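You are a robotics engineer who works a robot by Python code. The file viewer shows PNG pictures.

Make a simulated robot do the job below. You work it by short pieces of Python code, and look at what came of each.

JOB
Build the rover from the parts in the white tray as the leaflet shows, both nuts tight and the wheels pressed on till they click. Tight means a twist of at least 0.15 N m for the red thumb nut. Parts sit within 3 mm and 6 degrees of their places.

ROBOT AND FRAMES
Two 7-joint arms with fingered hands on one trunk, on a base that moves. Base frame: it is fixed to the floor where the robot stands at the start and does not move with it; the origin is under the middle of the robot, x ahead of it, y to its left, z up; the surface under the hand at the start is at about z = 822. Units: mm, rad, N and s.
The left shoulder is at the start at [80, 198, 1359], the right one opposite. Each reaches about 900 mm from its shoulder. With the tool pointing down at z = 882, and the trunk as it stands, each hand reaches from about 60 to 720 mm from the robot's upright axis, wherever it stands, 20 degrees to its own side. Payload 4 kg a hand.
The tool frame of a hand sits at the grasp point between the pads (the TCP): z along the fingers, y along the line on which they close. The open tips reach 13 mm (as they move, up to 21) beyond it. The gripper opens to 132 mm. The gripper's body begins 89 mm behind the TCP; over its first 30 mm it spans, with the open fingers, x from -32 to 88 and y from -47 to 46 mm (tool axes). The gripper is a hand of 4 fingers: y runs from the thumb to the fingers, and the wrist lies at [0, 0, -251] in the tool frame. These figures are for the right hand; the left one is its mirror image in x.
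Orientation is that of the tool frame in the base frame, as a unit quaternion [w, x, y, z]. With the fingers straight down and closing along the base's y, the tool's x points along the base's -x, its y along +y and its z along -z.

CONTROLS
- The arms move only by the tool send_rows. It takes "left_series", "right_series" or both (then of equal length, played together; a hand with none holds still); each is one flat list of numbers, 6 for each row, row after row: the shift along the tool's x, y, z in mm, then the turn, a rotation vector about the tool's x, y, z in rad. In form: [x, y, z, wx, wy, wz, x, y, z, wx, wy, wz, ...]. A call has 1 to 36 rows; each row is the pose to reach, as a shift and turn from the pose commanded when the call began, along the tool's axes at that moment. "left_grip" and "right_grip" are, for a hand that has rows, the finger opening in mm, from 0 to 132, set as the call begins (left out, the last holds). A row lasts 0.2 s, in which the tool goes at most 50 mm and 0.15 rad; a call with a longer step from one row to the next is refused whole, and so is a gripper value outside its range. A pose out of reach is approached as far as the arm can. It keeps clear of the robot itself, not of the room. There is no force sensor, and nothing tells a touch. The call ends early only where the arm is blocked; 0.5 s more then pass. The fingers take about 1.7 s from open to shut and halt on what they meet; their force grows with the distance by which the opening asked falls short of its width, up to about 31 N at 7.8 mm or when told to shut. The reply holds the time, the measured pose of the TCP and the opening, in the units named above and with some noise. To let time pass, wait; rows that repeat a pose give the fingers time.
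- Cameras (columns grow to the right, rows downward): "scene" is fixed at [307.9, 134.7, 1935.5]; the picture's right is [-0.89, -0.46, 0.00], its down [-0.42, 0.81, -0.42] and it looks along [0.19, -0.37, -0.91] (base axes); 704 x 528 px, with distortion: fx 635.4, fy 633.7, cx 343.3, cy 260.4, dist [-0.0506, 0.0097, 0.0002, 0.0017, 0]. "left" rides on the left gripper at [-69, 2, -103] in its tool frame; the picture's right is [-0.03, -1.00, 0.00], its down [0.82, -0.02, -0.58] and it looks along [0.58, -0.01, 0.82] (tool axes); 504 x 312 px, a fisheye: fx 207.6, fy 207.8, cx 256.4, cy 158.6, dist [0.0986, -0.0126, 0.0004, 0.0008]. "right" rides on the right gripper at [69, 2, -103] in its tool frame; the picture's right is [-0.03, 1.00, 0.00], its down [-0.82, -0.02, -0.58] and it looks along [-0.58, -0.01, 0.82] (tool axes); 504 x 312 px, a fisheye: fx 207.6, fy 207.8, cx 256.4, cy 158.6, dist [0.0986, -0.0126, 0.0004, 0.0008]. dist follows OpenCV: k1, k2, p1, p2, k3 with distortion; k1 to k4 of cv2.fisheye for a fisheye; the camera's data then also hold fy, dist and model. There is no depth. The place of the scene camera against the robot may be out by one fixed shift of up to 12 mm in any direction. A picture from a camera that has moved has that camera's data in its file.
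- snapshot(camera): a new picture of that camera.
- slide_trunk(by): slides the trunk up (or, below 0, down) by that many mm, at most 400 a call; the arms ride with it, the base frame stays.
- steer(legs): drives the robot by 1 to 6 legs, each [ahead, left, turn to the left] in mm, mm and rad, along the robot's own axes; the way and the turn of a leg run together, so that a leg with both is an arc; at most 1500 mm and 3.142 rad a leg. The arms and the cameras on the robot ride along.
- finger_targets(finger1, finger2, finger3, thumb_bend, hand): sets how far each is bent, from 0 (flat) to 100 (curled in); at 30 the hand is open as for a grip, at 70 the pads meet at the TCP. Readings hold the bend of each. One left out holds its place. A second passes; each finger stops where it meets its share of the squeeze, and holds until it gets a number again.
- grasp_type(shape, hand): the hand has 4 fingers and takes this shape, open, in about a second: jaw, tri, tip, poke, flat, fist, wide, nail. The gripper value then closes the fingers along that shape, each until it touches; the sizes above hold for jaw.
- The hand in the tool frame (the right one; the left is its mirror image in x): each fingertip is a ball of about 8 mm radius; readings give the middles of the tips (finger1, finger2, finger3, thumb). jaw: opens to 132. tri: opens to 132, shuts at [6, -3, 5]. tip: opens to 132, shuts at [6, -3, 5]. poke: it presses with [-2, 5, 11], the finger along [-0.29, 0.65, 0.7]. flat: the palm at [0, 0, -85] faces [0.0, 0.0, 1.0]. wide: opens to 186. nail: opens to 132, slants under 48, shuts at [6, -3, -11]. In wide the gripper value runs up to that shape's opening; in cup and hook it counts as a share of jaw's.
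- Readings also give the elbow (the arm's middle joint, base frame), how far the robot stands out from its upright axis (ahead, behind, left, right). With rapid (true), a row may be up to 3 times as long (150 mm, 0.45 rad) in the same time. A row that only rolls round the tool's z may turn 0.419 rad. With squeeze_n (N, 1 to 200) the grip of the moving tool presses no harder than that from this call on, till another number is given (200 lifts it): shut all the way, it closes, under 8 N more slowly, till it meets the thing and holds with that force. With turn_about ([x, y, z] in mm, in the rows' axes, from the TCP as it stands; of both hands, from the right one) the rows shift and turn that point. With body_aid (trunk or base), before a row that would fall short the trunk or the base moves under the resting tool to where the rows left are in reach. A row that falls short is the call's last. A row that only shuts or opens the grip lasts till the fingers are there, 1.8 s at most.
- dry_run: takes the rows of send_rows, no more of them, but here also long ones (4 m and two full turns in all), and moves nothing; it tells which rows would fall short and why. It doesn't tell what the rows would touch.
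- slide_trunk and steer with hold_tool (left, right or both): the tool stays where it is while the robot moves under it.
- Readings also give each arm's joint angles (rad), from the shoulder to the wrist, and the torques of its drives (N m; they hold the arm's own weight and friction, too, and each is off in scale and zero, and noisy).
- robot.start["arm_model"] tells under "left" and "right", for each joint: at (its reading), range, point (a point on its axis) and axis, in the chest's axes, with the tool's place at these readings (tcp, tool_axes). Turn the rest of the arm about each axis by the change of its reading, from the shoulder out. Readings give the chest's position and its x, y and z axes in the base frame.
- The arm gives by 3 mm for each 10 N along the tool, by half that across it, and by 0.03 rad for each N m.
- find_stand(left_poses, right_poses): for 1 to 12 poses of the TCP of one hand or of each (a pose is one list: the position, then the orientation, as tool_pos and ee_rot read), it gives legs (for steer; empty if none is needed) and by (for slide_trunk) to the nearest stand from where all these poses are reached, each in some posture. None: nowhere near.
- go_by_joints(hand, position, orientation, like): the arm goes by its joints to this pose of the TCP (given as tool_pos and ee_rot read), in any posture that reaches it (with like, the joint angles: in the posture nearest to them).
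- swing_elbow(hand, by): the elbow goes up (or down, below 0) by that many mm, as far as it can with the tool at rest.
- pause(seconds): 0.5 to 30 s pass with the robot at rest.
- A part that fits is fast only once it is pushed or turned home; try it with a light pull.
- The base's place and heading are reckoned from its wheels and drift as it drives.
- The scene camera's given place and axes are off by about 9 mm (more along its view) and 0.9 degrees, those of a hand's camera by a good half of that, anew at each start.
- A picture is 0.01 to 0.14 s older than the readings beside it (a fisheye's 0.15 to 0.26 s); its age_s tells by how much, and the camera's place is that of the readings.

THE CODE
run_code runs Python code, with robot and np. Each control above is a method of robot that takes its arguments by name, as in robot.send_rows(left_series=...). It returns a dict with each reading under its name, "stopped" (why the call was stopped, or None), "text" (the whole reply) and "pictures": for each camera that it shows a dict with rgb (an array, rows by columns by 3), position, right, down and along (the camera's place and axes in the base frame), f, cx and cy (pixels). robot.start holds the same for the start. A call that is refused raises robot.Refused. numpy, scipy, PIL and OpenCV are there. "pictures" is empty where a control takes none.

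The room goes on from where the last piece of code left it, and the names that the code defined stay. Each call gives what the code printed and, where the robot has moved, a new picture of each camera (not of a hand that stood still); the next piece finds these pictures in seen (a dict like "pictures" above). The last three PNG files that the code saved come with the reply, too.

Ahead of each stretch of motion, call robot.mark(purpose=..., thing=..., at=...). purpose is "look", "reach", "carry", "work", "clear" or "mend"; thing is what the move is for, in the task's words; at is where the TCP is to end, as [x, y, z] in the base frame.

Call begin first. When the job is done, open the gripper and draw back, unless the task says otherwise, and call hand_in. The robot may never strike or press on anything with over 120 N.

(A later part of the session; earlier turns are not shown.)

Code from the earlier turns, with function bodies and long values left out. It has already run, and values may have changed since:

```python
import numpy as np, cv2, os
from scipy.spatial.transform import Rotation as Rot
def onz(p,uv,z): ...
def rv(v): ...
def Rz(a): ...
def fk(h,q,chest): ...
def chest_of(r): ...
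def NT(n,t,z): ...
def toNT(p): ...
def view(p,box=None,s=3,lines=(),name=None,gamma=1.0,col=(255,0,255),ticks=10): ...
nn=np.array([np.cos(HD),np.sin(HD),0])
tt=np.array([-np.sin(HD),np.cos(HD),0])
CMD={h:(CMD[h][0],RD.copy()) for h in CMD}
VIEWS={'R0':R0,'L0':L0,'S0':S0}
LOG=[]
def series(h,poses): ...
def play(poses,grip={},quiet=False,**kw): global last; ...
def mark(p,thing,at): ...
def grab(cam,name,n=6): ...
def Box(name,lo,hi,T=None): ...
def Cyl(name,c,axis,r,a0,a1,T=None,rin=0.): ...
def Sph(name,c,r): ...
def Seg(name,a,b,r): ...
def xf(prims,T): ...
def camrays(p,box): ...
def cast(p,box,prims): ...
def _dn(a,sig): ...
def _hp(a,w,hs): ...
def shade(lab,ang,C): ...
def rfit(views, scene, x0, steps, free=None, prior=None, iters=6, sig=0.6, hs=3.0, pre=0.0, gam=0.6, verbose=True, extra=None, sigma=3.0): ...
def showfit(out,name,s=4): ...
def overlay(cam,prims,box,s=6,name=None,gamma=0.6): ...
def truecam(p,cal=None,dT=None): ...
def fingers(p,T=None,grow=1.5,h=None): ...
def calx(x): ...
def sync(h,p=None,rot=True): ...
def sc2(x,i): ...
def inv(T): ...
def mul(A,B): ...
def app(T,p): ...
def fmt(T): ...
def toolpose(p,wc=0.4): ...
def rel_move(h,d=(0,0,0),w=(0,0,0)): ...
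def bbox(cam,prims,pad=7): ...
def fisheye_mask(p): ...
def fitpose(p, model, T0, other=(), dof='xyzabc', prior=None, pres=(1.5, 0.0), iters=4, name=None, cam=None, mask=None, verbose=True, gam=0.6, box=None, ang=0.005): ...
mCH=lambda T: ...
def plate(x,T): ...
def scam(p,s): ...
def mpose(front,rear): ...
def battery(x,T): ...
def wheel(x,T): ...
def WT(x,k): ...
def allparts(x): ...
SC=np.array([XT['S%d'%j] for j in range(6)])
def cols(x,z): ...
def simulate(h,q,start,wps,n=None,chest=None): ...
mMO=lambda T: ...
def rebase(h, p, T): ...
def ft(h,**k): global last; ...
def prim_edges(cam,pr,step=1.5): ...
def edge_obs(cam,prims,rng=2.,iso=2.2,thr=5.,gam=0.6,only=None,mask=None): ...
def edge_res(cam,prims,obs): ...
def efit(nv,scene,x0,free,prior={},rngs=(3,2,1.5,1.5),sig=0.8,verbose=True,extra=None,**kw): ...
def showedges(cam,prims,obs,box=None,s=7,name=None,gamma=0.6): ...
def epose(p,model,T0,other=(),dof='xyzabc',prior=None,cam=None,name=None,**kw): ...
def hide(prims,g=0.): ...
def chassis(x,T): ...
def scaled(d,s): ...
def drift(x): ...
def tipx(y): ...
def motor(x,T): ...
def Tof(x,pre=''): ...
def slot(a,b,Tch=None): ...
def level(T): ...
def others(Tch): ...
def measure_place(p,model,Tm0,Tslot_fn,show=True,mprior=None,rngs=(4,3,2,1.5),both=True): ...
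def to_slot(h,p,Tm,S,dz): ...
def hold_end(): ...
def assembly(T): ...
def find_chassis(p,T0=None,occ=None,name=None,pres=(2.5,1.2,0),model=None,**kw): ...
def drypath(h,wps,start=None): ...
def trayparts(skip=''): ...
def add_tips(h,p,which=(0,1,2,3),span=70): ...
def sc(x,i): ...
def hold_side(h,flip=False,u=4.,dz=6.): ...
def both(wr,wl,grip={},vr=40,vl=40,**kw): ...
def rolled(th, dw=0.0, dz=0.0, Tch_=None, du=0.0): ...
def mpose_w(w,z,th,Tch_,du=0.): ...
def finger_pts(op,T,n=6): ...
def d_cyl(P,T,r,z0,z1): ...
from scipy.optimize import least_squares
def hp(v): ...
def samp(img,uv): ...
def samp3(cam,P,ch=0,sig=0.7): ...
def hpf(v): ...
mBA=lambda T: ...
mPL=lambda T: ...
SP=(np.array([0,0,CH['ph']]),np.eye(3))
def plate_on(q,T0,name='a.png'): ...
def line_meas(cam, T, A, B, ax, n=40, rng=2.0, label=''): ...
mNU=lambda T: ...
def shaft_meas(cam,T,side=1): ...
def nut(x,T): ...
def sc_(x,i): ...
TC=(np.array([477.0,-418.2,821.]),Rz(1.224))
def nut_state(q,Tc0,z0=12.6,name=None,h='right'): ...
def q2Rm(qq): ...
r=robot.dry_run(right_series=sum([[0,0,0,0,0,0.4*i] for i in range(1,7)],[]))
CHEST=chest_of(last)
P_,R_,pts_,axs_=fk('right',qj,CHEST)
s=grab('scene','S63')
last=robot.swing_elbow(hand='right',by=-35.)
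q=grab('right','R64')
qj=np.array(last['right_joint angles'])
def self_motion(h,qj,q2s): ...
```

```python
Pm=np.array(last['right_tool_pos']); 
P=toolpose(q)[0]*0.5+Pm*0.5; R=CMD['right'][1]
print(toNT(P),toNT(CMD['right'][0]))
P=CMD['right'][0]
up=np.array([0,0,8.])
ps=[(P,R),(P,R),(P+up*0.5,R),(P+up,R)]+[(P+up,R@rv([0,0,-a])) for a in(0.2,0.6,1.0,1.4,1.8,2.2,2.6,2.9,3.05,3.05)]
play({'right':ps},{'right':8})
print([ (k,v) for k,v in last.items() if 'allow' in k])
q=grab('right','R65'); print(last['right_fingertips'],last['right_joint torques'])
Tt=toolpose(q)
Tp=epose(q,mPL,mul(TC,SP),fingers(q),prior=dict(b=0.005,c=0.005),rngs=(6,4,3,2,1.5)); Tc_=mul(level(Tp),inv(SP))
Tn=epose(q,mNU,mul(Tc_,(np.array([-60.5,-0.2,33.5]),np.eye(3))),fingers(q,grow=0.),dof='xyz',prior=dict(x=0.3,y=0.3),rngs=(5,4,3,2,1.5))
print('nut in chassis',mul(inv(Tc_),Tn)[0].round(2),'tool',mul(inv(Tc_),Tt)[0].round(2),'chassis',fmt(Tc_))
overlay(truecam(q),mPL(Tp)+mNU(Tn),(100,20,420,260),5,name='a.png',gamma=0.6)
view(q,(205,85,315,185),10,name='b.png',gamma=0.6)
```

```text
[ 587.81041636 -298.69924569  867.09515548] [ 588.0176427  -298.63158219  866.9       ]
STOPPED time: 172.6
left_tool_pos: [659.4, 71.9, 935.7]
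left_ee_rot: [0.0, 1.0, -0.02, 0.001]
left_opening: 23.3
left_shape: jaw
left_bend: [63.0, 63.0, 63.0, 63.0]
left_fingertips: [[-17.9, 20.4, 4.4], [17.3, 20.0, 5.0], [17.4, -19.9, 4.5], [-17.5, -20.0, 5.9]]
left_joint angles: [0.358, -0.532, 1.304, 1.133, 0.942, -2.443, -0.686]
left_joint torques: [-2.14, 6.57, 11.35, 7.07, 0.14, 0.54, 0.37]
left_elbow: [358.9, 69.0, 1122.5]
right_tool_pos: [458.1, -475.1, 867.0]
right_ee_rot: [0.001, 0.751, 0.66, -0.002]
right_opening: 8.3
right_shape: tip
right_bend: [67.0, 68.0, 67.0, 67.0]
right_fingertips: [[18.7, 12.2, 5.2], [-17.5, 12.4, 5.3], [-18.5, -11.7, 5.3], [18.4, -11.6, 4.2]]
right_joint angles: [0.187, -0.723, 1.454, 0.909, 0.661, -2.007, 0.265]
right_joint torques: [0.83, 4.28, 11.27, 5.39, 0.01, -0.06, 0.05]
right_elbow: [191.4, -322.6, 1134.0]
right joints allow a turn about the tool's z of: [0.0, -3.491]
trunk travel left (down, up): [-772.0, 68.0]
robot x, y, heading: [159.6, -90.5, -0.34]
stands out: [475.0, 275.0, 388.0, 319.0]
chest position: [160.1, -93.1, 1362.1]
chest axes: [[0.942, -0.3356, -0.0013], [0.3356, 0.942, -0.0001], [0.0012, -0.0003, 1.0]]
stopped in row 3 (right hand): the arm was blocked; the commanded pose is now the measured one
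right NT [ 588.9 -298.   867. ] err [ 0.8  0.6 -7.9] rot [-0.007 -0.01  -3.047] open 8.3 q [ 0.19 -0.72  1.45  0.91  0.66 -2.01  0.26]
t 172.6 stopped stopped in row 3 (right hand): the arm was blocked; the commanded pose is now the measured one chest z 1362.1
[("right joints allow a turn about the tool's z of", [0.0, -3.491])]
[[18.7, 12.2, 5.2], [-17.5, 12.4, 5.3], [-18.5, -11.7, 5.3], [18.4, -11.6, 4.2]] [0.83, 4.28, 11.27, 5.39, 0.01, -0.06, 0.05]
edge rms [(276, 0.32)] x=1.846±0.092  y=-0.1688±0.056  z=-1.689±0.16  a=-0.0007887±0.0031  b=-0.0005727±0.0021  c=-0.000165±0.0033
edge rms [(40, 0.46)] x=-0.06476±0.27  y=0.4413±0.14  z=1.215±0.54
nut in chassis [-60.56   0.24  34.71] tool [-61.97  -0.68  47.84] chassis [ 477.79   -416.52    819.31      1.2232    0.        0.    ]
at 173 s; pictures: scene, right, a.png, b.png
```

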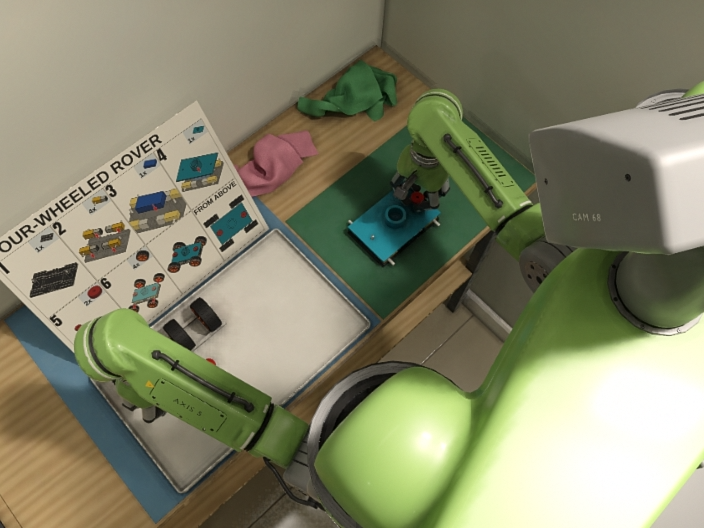

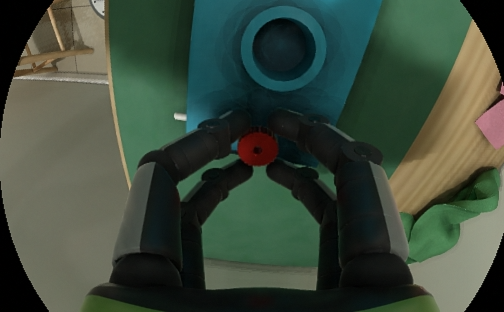

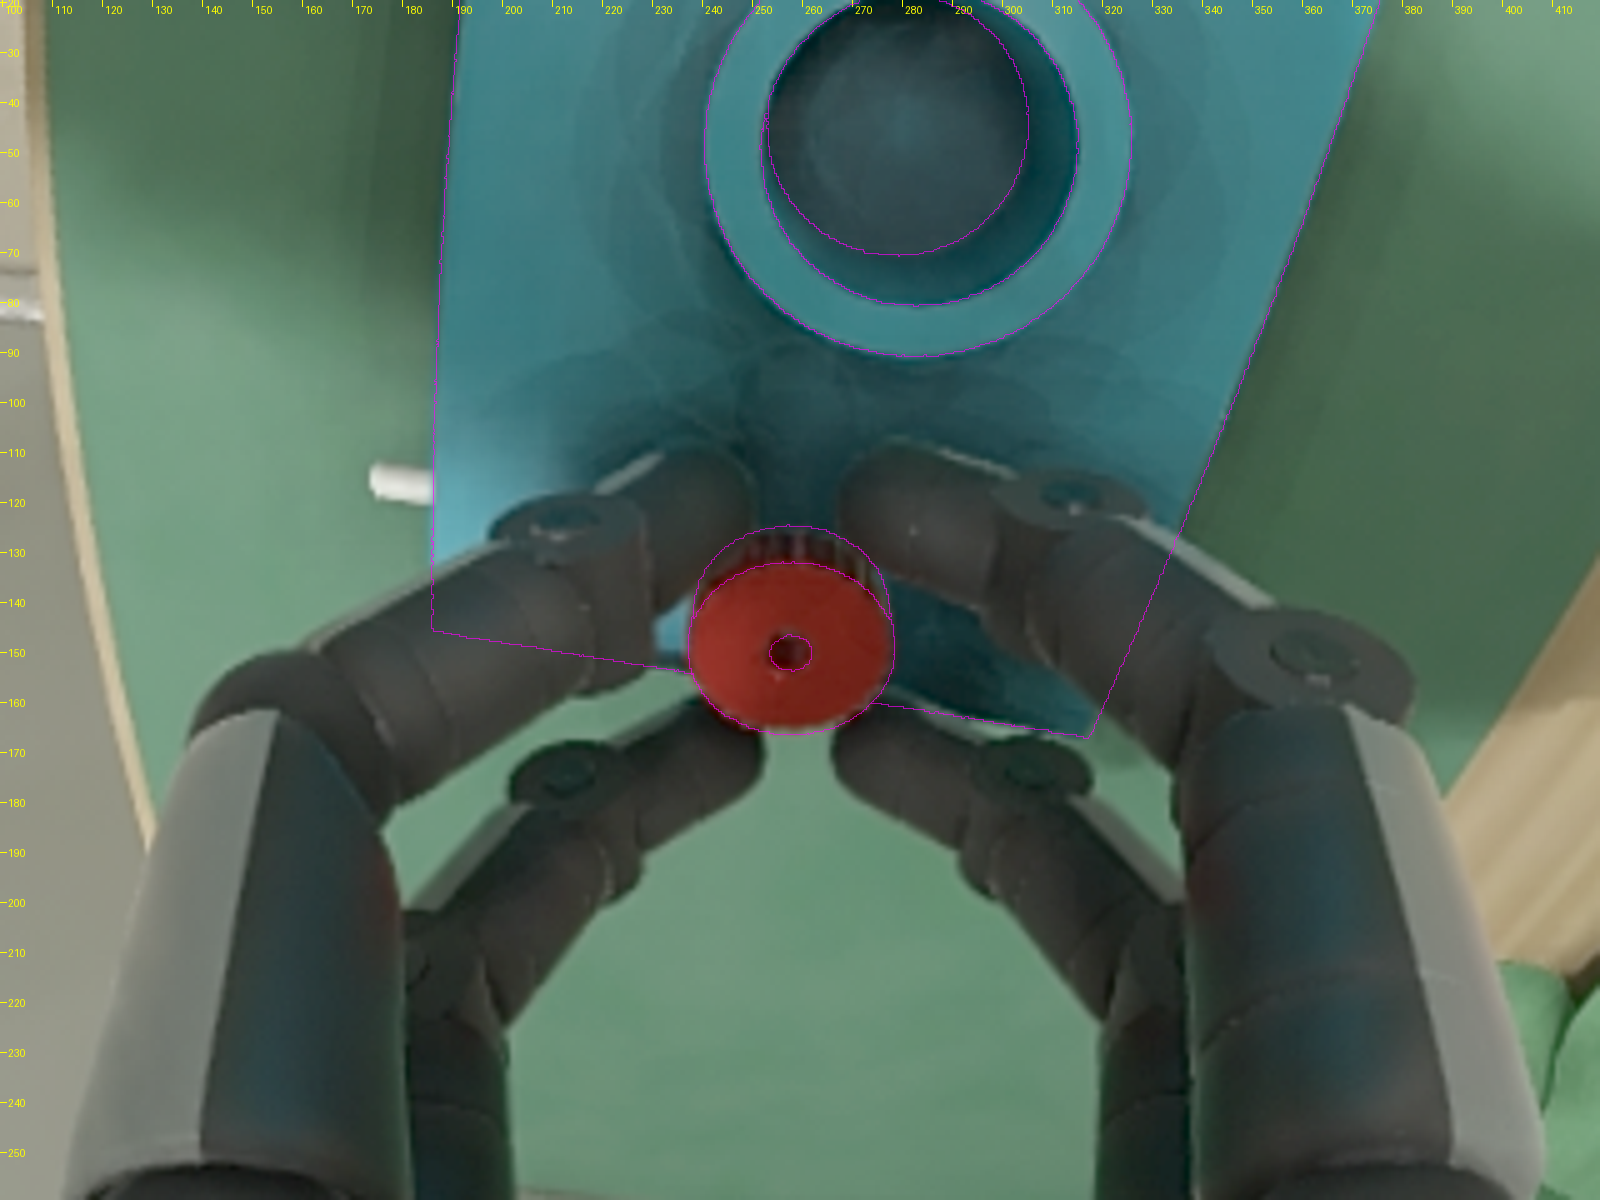

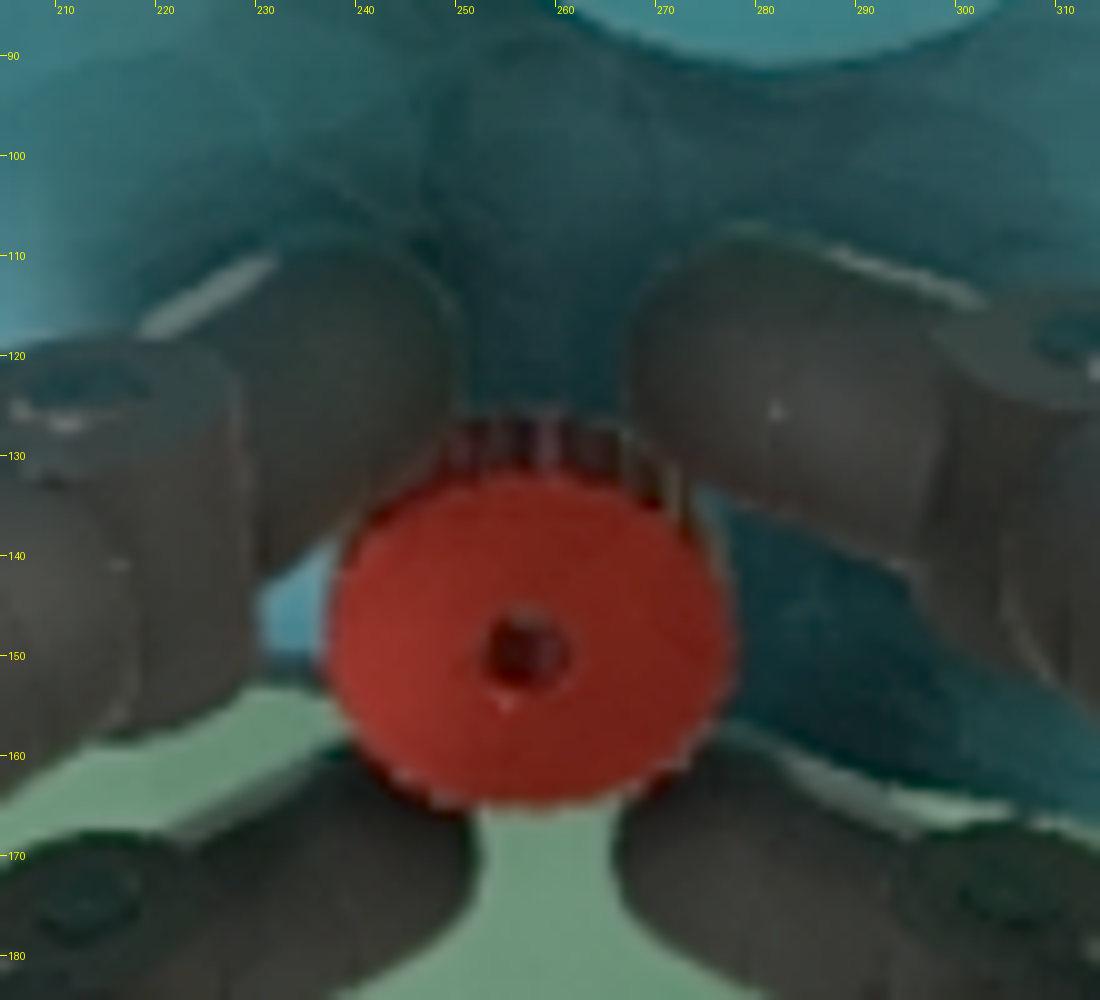

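```python
def resync(h):
    CMD[h]=(np.array(last[h+'_tool_pos'],float),q2Rm(last[h+'_ee_rot']))
def allow(): return [(k.split()[0],v) for k,v in last.items() if 'allow' in k]
resync('right'); P,R=CMD['right']
print(Rot.from_matrix(R@cols(R[:,0]*[1,1,0],[0,0,-1]).T).as_rotvec())
Rv=cols(R[:,0]*[1,1,0],[0,0,-1]); P1=P+Tc_[1]@[1.0,0.3,0]
ps=[(P+(P1-P)*f+[0,0,z],Rv@rv([0,0,-a])) for a,z,f in((0.12,0,0),(0.26,1.5,0.3),(0.39,5,0.7),(0.5,8,1))]
ps+=[(P1+[0,0,8],Rv@rv([0,0,-a])) for a in(0.9,1.3,1.7,2.1,2.5,2.85,3.05)]
play({'right':ps})
print(allow(),toNT(np.array(last['right_elbow'])))
```

```text
[-0.00414365  0.00168466 -0.00000246]
right NT [ 588.  -299.1  876.5] err [-0.6 -2.1  1.5] rot [ 0.     0.    -0.001] open 8.3 q [ 0.19 -0.56  1.1   1.25  0.81 -2.26 -2.64]
t 175.2 stopped None chest z 1362.0
[('right', [2.094, -0.524])] [ 285.5812192  -241.72763028 1094.2       ]
at 175 s; pictures: scene, right
```

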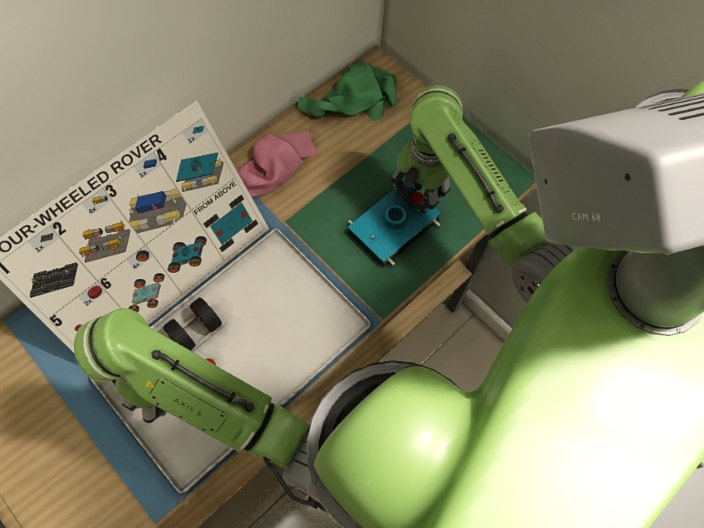

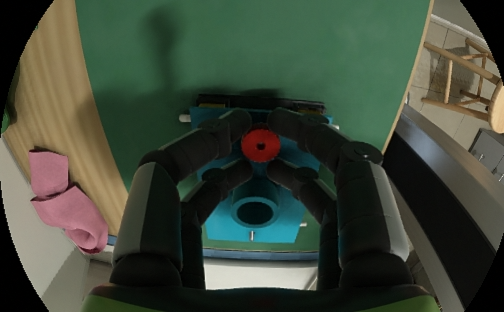

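```python
last=robot.swing_elbow(hand='right',by=-55.)
print(last['stopped'],np.round(last['right_joint angles'],2),toNT(np.array(last['right_elbow'])).round(0),allow(),toNT(np.array(last['right_tool_pos'])),last['time'])
def nut_free(q,a=-1,z0=33.5,name='a.png',T0=None):
    Tt=toolpose(q); T0=T0 or TC
    Tn0=mul(T0,(np.array([a*60.3,-0.2,z0]),np.eye(3)))
    Tp=epose(q,mPL,mul(T0,SP),fingers(q)+hide(mNU(Tn0),2),prior=dict(b=0.005,c=0.005),rngs=(6,4,3,2,1.5)); Tc_=mul(level(Tp),inv(SP))
    Tn=epose(q,mNU,mul(Tc_,(np.array([a*60.3,-0.2,z0]),np.eye(3))),fingers(q,grow=0.),dof='xyz',prior=dict(x=0.2,y=0.2),rngs=(5,4,3,2,1.5))
    print('nut in chassis',mul(inv(Tc_),Tn)[0].round(2),'tool',mul(inv(Tc_),Tt)[0].round(2),'nut in tool',mul(inv(Tt),Tn)[0].round(2),'chassis',fmt(Tc_))
    if name: overlay(truecam(q),mPL(Tp)+mNU(Tn),(150,70,370,260),6,name=name,gamma=0.6)
    return Tn,Tc_
q=grab('right','R66'); Tn,Tc_=nut_free(q)
view(q,(205,85,315,185),10,name='b.png',gamma=0.5)
```

```text
None [ 0.19 -0.56  1.1   1.25  0.81 -2.26 -2.64] [ 286. -242. 1094.] [] [ 587.92742742 -298.98066843  876.4       ] 176.3
edge rms [(274, 0.2)] x=-0.262±0.38  y=-0.666±0.098  z=-0.528±0.3  a=-0.008837±0.0027  b=-0.0003164±0.0028  c=-0.01116±0.0021
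edge rms [(51, 0.52)] x=-0.06762±0.19  y=0.2267±0.14  z=0.7932±0.39
nut in chassis [-60.37   0.03  34.29] tool [-60.36  -0.2   55.57] nut in tool [-0.01  0.2  21.27] chassis [ 477.54   -418.67    820.47      1.2152    0.        0.    ]
at 176 s; pictures: scene, a.png, b.png
```

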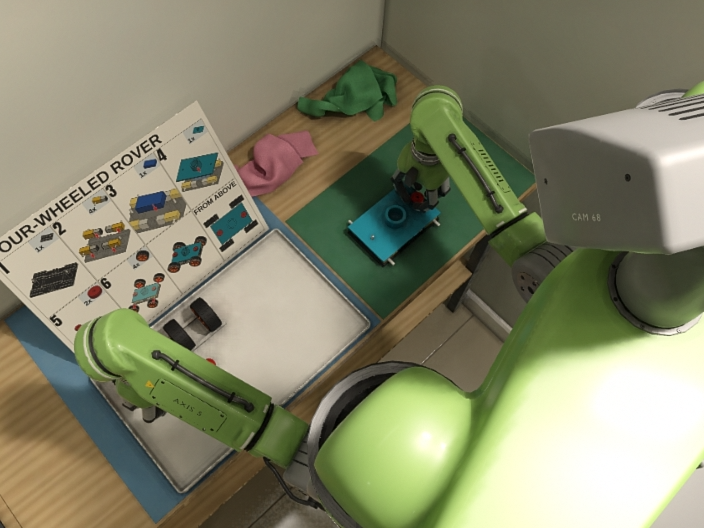

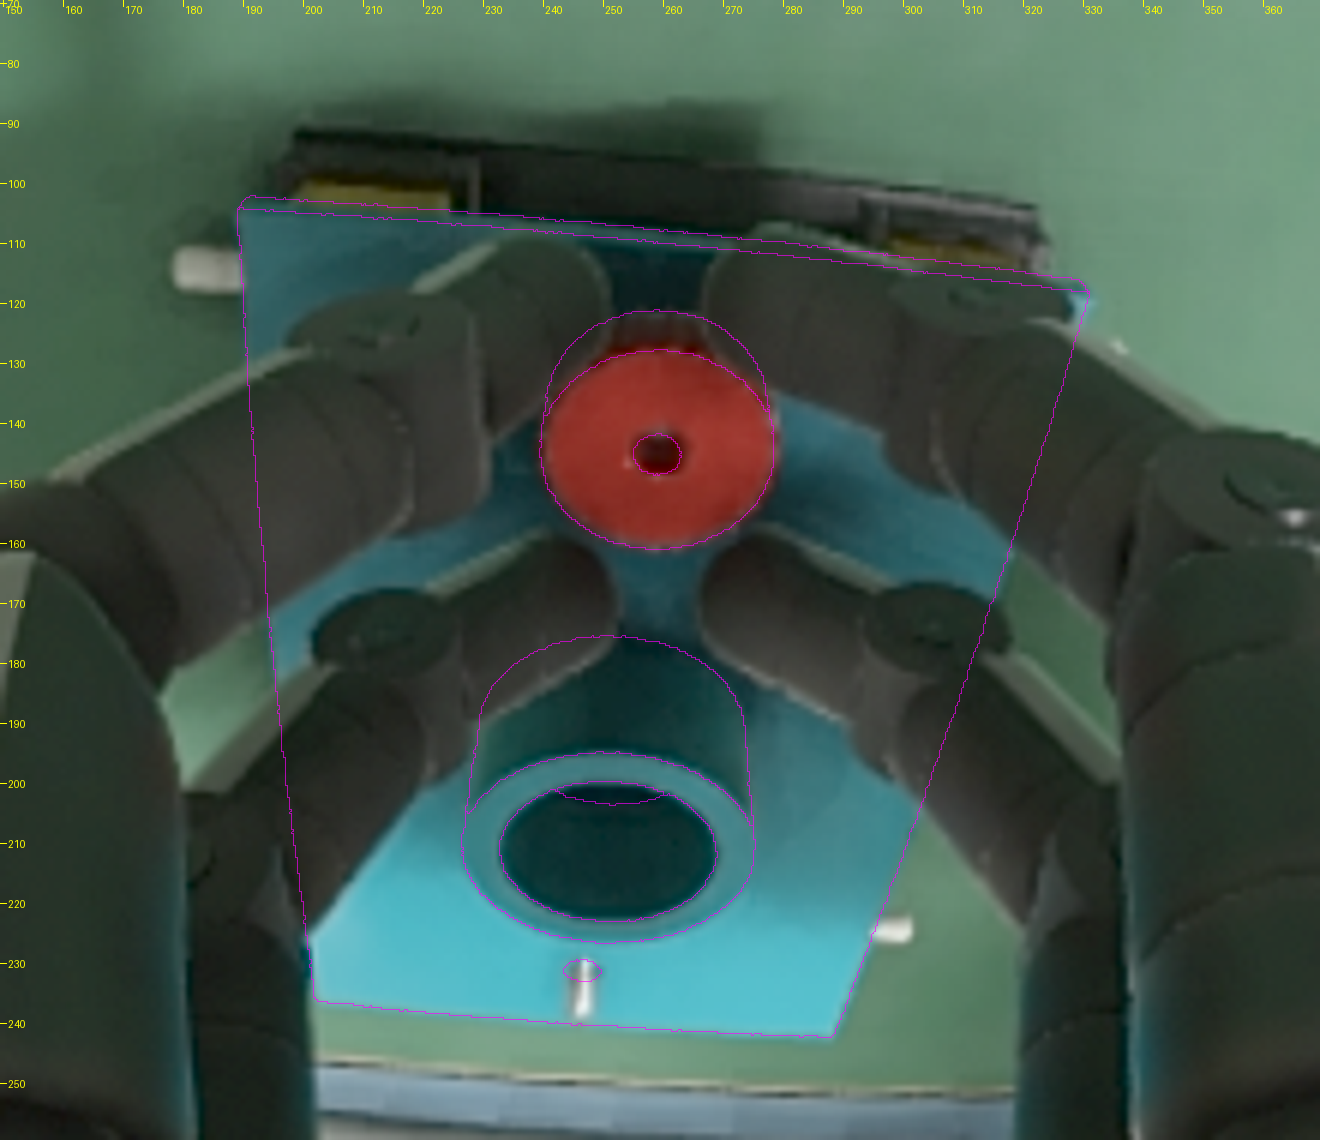

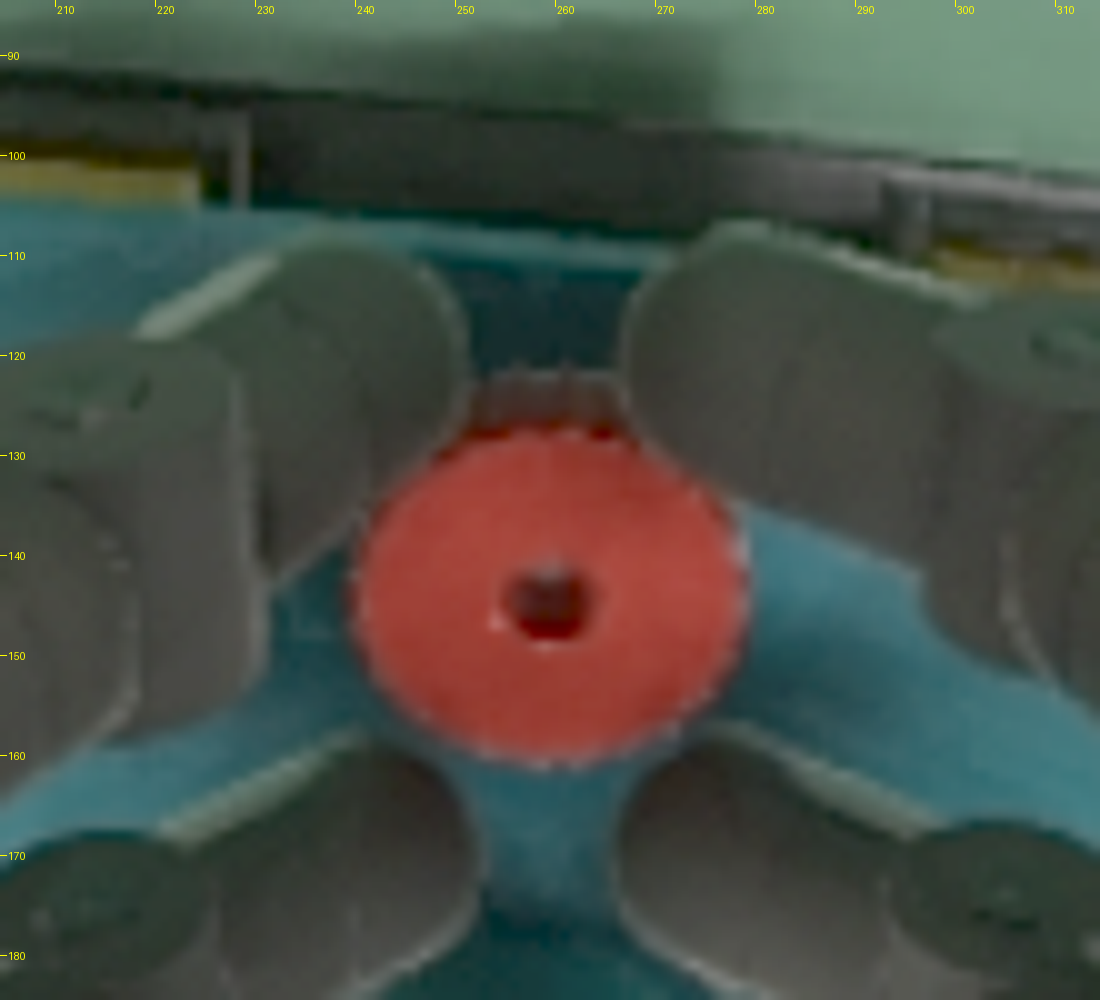

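```python
s=grab('scene','S66'); cs=scam(s,SC)
def circ(c,r,z): a=np.linspace(0,2*np.pi,60); return np.stack([c[0]+r*np.cos(a),c[1]+r*np.sin(a),np.full(60,z)],1)
B0=np.array([159.5,-90.5,0]); B1=B0-60*tt
L=[(circ(B0,275,0),(0,255,0)),(circ(B1,275,0),(255,0,255)),(circ(B1,275,250),(255,128,0)),(np.array([NT(455,t,0) for t in np.linspace(-545,400,30)]),(0,200,255)),(np.array([NT(n,-545,0) for n in np.linspace(-100,455,30)]),(0,200,255))]
view(cs,(280,170,620,440),4,lines=L,name='a.png',gamma=0.6)
cr=truecam(VIEWS['R66']); view(cr,(330,0,504,312),4,lines=L,name='b.png',gamma=0.5)
cr=truecam(VIEWS['R63']); view(cr,(0,0,200,312),4,lines=L,name='c.png',gamma=0.5)
```

```text
at 176 s; pictures: a.png, b.png, c.png
```

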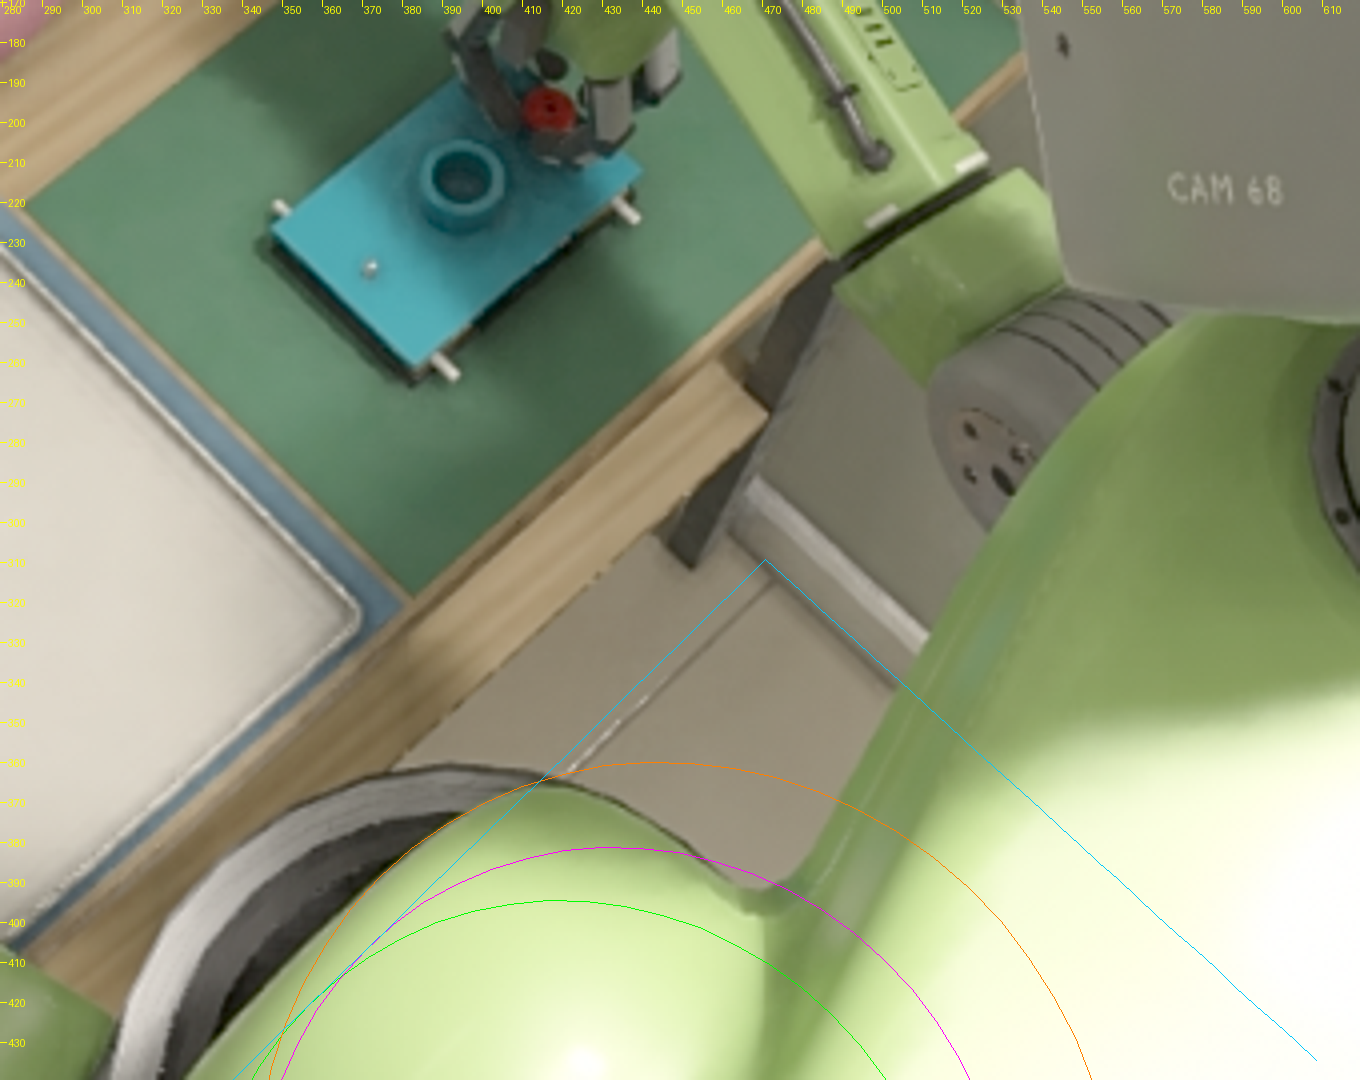

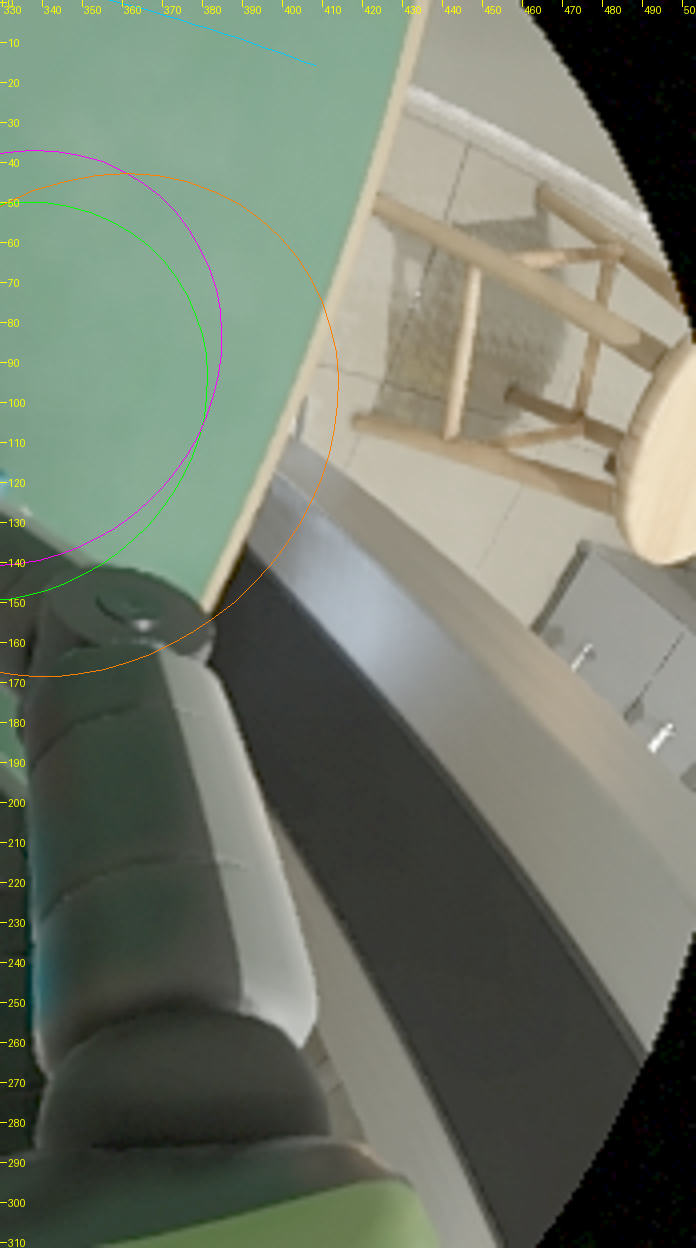

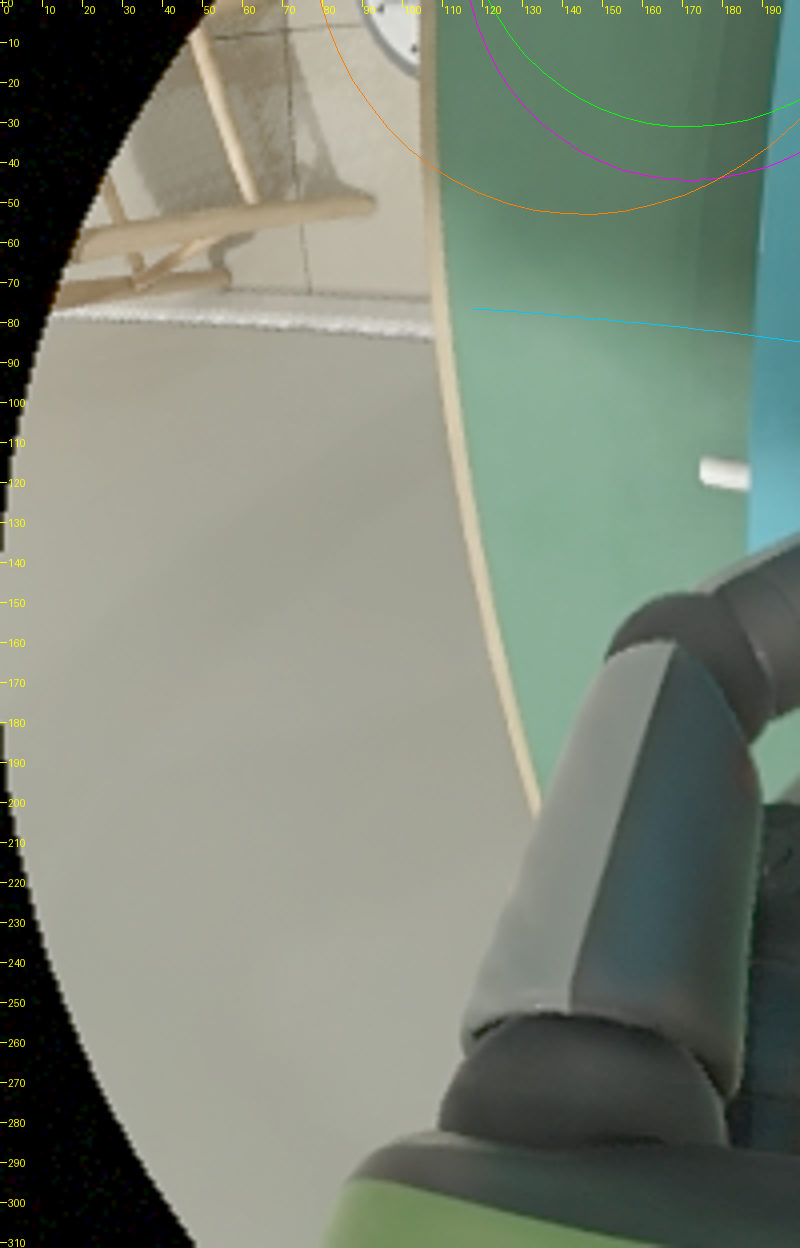

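```python
c66=truecam(VIEWS['R66']); c63=truecam(VIEWS['R63'])
for c,uv in((c66,(418,105)),(c66,(423,50)),(c66,(464.5,47)),(c66,(456,98)),(c63,(93,50)),(c63,(57,68)),(c66,(405,103)),(c63,(97,13))):
    print(uv,toNT(np.array(onz(c,np.array(uv,float),0.)).reshape(-1)).round(0), toNT(np.array(onz(c,np.array(uv,float),200.)).reshape(-1)).round(0))
print([ (l['r']['stands out']) for l in LOG[::12]])
for nm in ('R24','R25','R34','L42','L41','R36','R23'):
    Tq_=toolpose(VIEWS[nm]); print(nm,toNT(Tq_[0]).round(0))
view(VIEWS['R36'],(0,0,504,312),3,name='a.png',gamma=0.6)
```

```text
(418, 105) [-344. -117.    0.] [-153. -169.  200.]
(423, 50) [-244. -411.    0.] [ -73. -403.  200.]
(464.5, 47) [-536. -515.    0.] [-306. -486.  200.]
(456, 98) [-628. -219.    0.] [-379. -250.  200.]
(93, 50) [-243. -409.    0.] [ -75. -371.  200.]
(57, 68) [-534. -507.    0.] [-307. -450.  200.]
(405, 103) [-247. -112.    0.] [ -76. -165.  200.]
(97, 13) [-202. -226.    0.] [ -42. -226.  200.]
[[762.0, 275.0, 475.0, 575.0], [532.0, 275.0, 715.0, 315.0], [517.0, 275.0, 282.0, 275.0], [486.0, 275.0, 323.0, 308.0], [476.0, 275.0, 291.0, 443.0], [475.0, 275.0, 389.0, 299.0], [475.0, 275.0, 388.0, 319.0]]
R24 [ 635. -176.  883.]
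R25 [ 649. -177.  870.]
R34 [ 551. -261.  846.]
L42 [592. 316. 906.]
L41 [ 581. -217.  914.]
R36 [ 590. -387.  915.]
R23 [ 617. -216.  910.]
at 176 s; pictures: a.png
```

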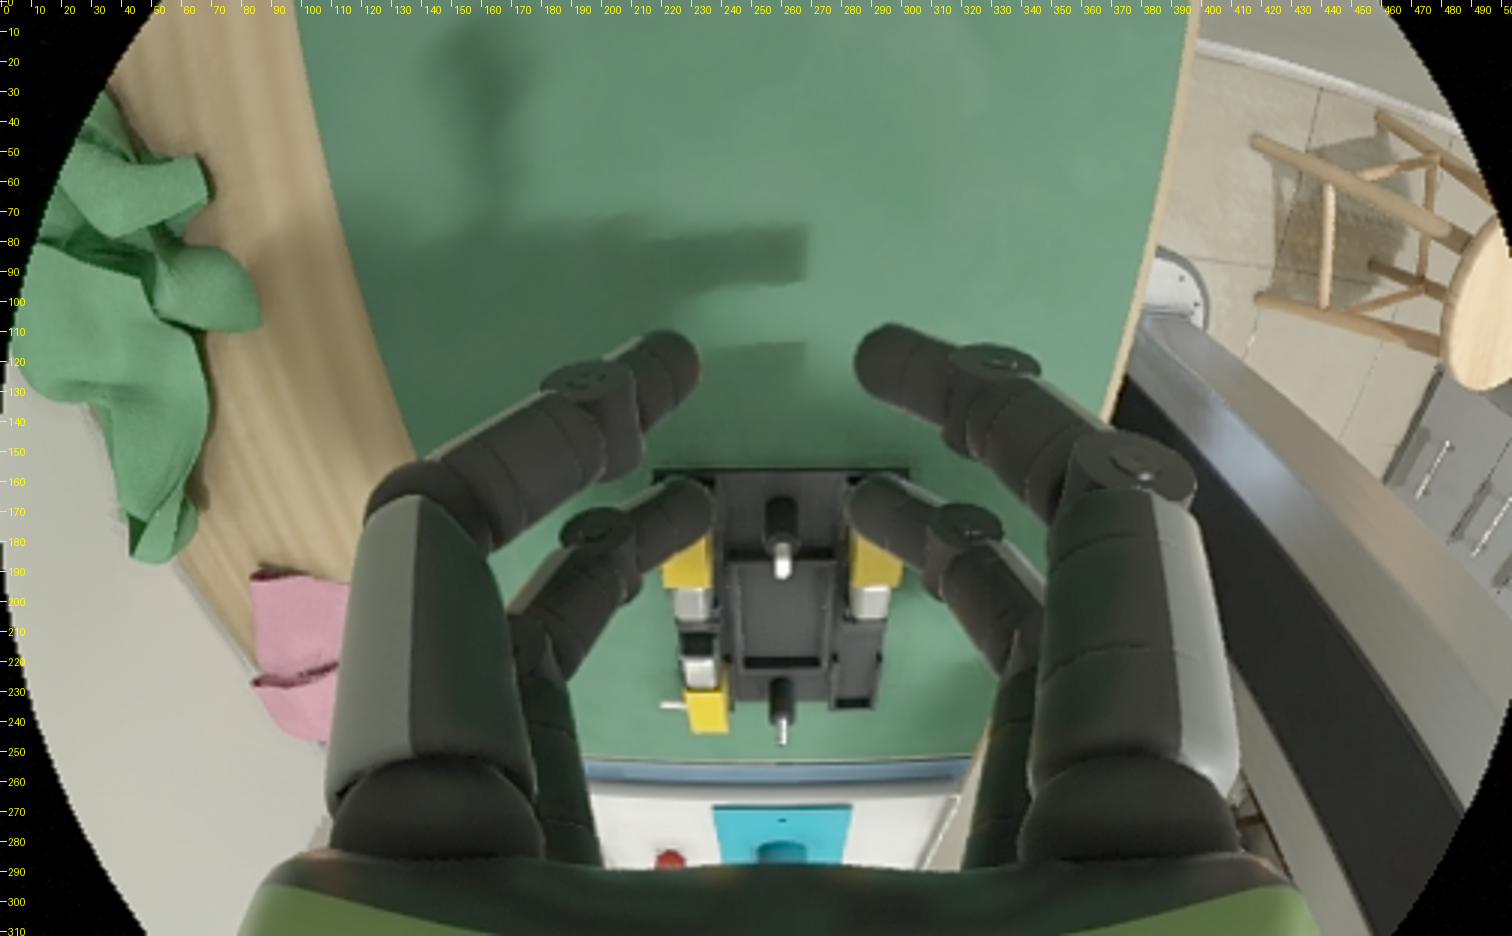

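```python
P,R=CMD['right']
mark('mend','red thumb nut',P+[0,0,7])
play({'right':[(P+[0,0,4],R),(P+[0,0,7],R)]})
lp=np.array(last['left_tool_pos'])
last=robot.steer(legs=[[0,-60,0]],hold_tool='right')
print(last['stopped'],last['time'],last['robot x, y, heading'],np.round(last['right_joint angles'],2),toNT(np.array(last['right_tool_pos'])),toNT(np.array(last['left_tool_pos'])),allow())
CHEST=chest_of(last)
print(toNT(CMD['right'][0]),Rot.from_matrix(q2Rm(last['right_ee_rot'])@CMD['right'][1].T).as_rotvec())
q=grab('right','R67'); Tn,Tc_=nut_free(q)
ql=grab('left','L67')
```

```text
right NT [ 588.6 -297.3  882.1] err [ 0.  -0.2  0.1] rot [ 0.003 -0.    -0.005] open 8.3 q [ 0.19 -0.57  1.13  1.25  0.83 -2.28 -2.62]
t 177.2 stopped None chest z 1362.0
None 178.9 [136.1, -149.2, -0.345] [ 0.01 -0.61  1.16  1.25  0.82 -2.26 -2.45] [ 587.31524786 -298.13495205  882.9       ] [599.31188864 224.4800885  936.4       ] []
[ 588.57586392 -297.01573608  882.        ] [ 0.00281176 -0.00031111 -0.00497733]
edge rms [(261, 0.2)] x=-0.3796±0.38  y=-0.583±0.097  z=0.4258±0.32  a=-0.01586±0.0027  b=-0.002109±0.0029  c=-0.009928±0.0021
edge rms [(45, 0.47)] x=0.03183±0.2  y=0.06673±0.13  z=0.4858±0.4
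nut in chassis [-60.27  -0.13  33.99] tool [-59.93  -0.15  61.02] nut in tool [ 0.39  0.04 27.03] chassis [ 477.42   -418.76    821.43      1.2082    0.        0.    ]
at 179 s; pictures: scene, right, left, a.png
```

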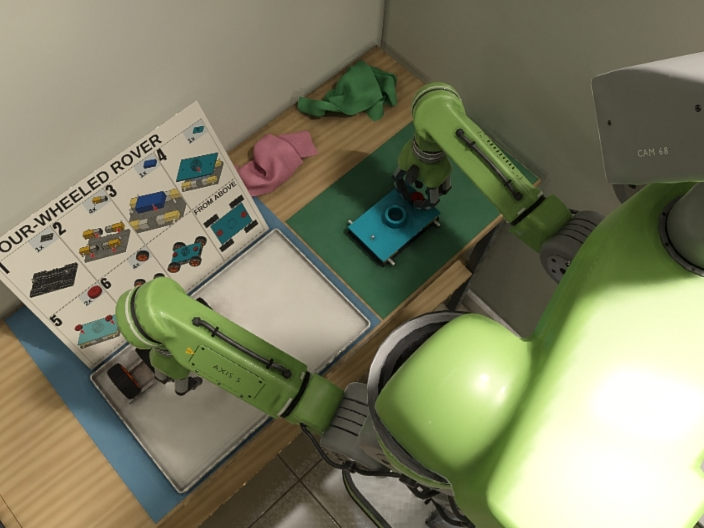

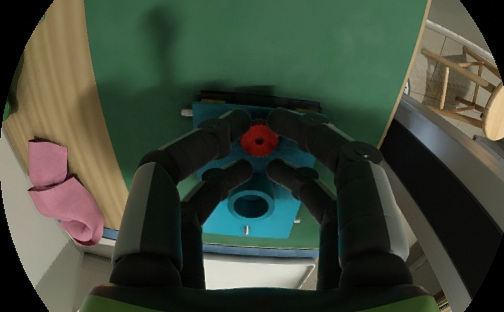

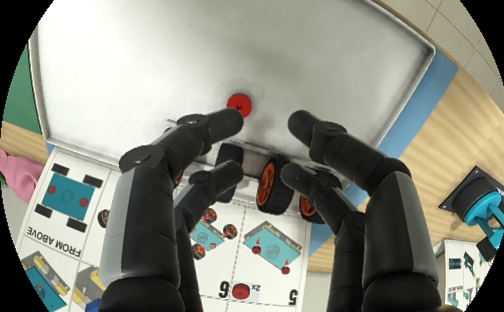

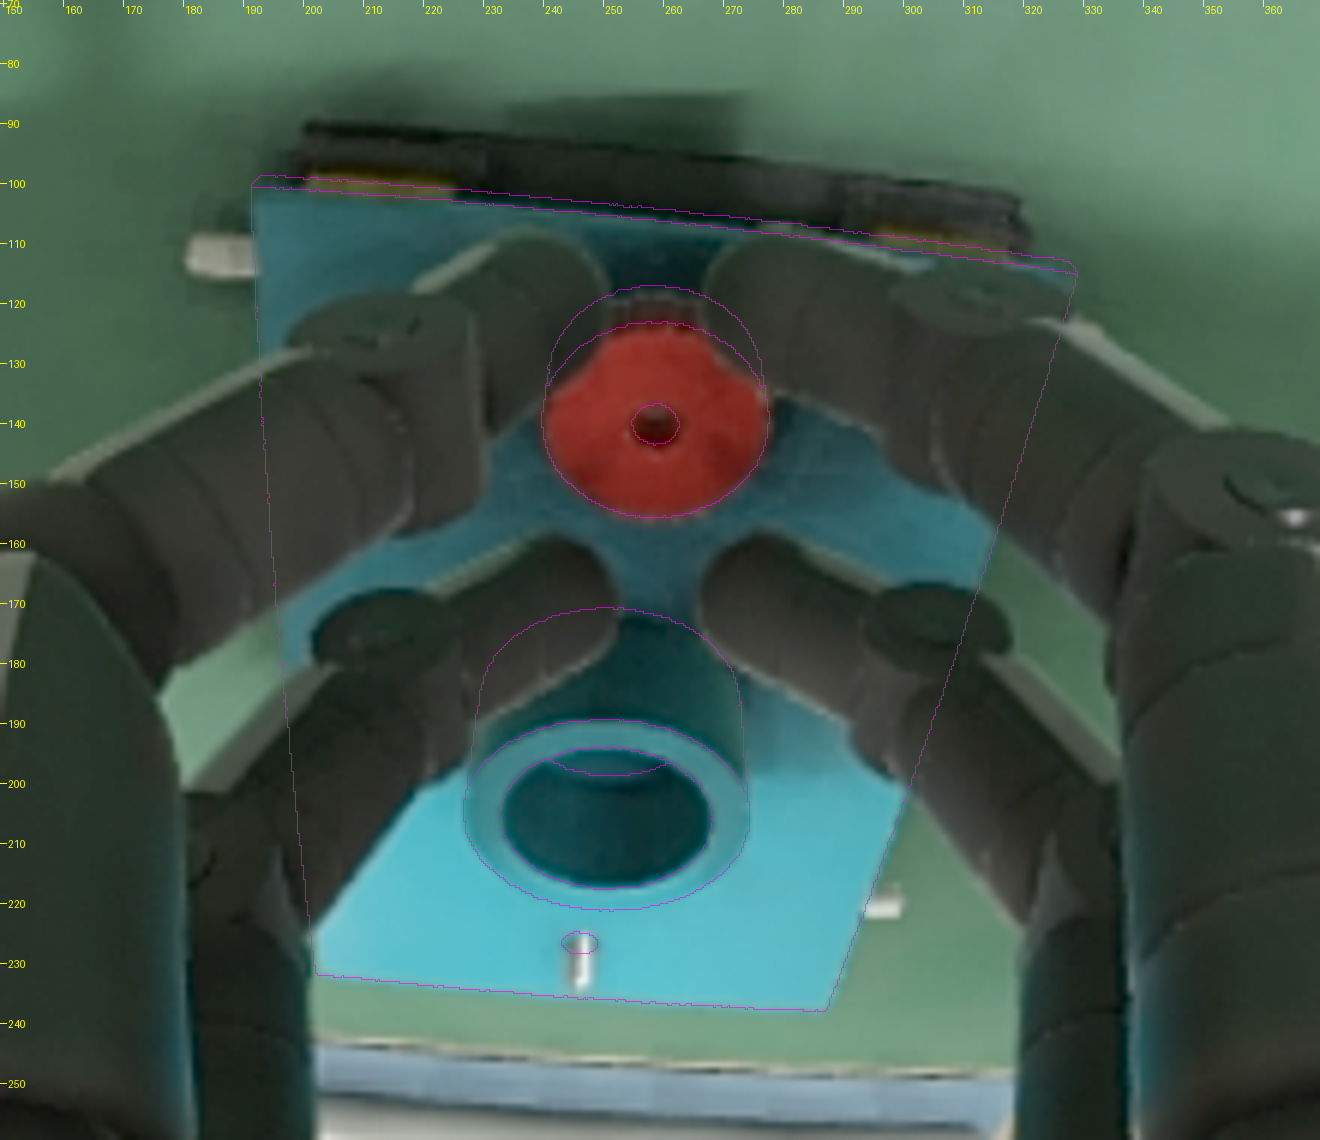

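```python
resync('right'); resync('left')
TC=(np.array([477.4,-418.7,821.]),Rz(1.212))
P,R=CMD['right']
mark('work','red thumb nut',P+[0,0,-14.5])
P1=P+R@[0.35,0.05,0]+[0,0,-14.5]; R1=R@rv([0,0,-0.3])
play({'right':[(P+(P1-P)*f,R@rv([0,0,-0.3*g])) for f,g in((0.25,0.3),(0.65,0.7),(0.92,1),(1,1))]},quiet=True)
print(allow())
def roll_rows(P,R,total,step=0.4):
    n=int(np.ceil(abs(total)/step))+1; w=np.ones(n); w[0]=w[-1]=0.5; a=np.cumsum(w)/w.sum()*total
    return a
def play_roll(h,pre,total,post=(),grip=None,dz=0,**kw):
    # rows: pre poses (list), then a pure roll, then holds
    P0,R0=CMD[h]; rows=series(h,pre) if pre else []
    base=np.array(rows[-6:]) if pre else np.zeros(6)
    for a in roll_rows(0,0,total):
        rows+=list(base[:3])+list(Rot.from_matrix(rv(base[3:])@rv([0,0,a])).as_rotvec())
    return rows
rows=[0.]*18+sum([[0,0,0,0,0,float(a)] for a in roll_rows(0,0,5.6)],[])
rows+=rows[-6:]
r=robot.dry_run(right_series=rows); print(r['text'][:200])
```

```text
[('right', [5.934, -0.349])]
every row is in reach
right fingertips at the last pose, as now bent (base frame): [[461.0, -496.0, 863.0], [436.0, -470.0, 863.0], [453.0, -454.0, 863.0], [479.0, -480.0, 863.0]]
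at 180 s; pictures: scene, right
```

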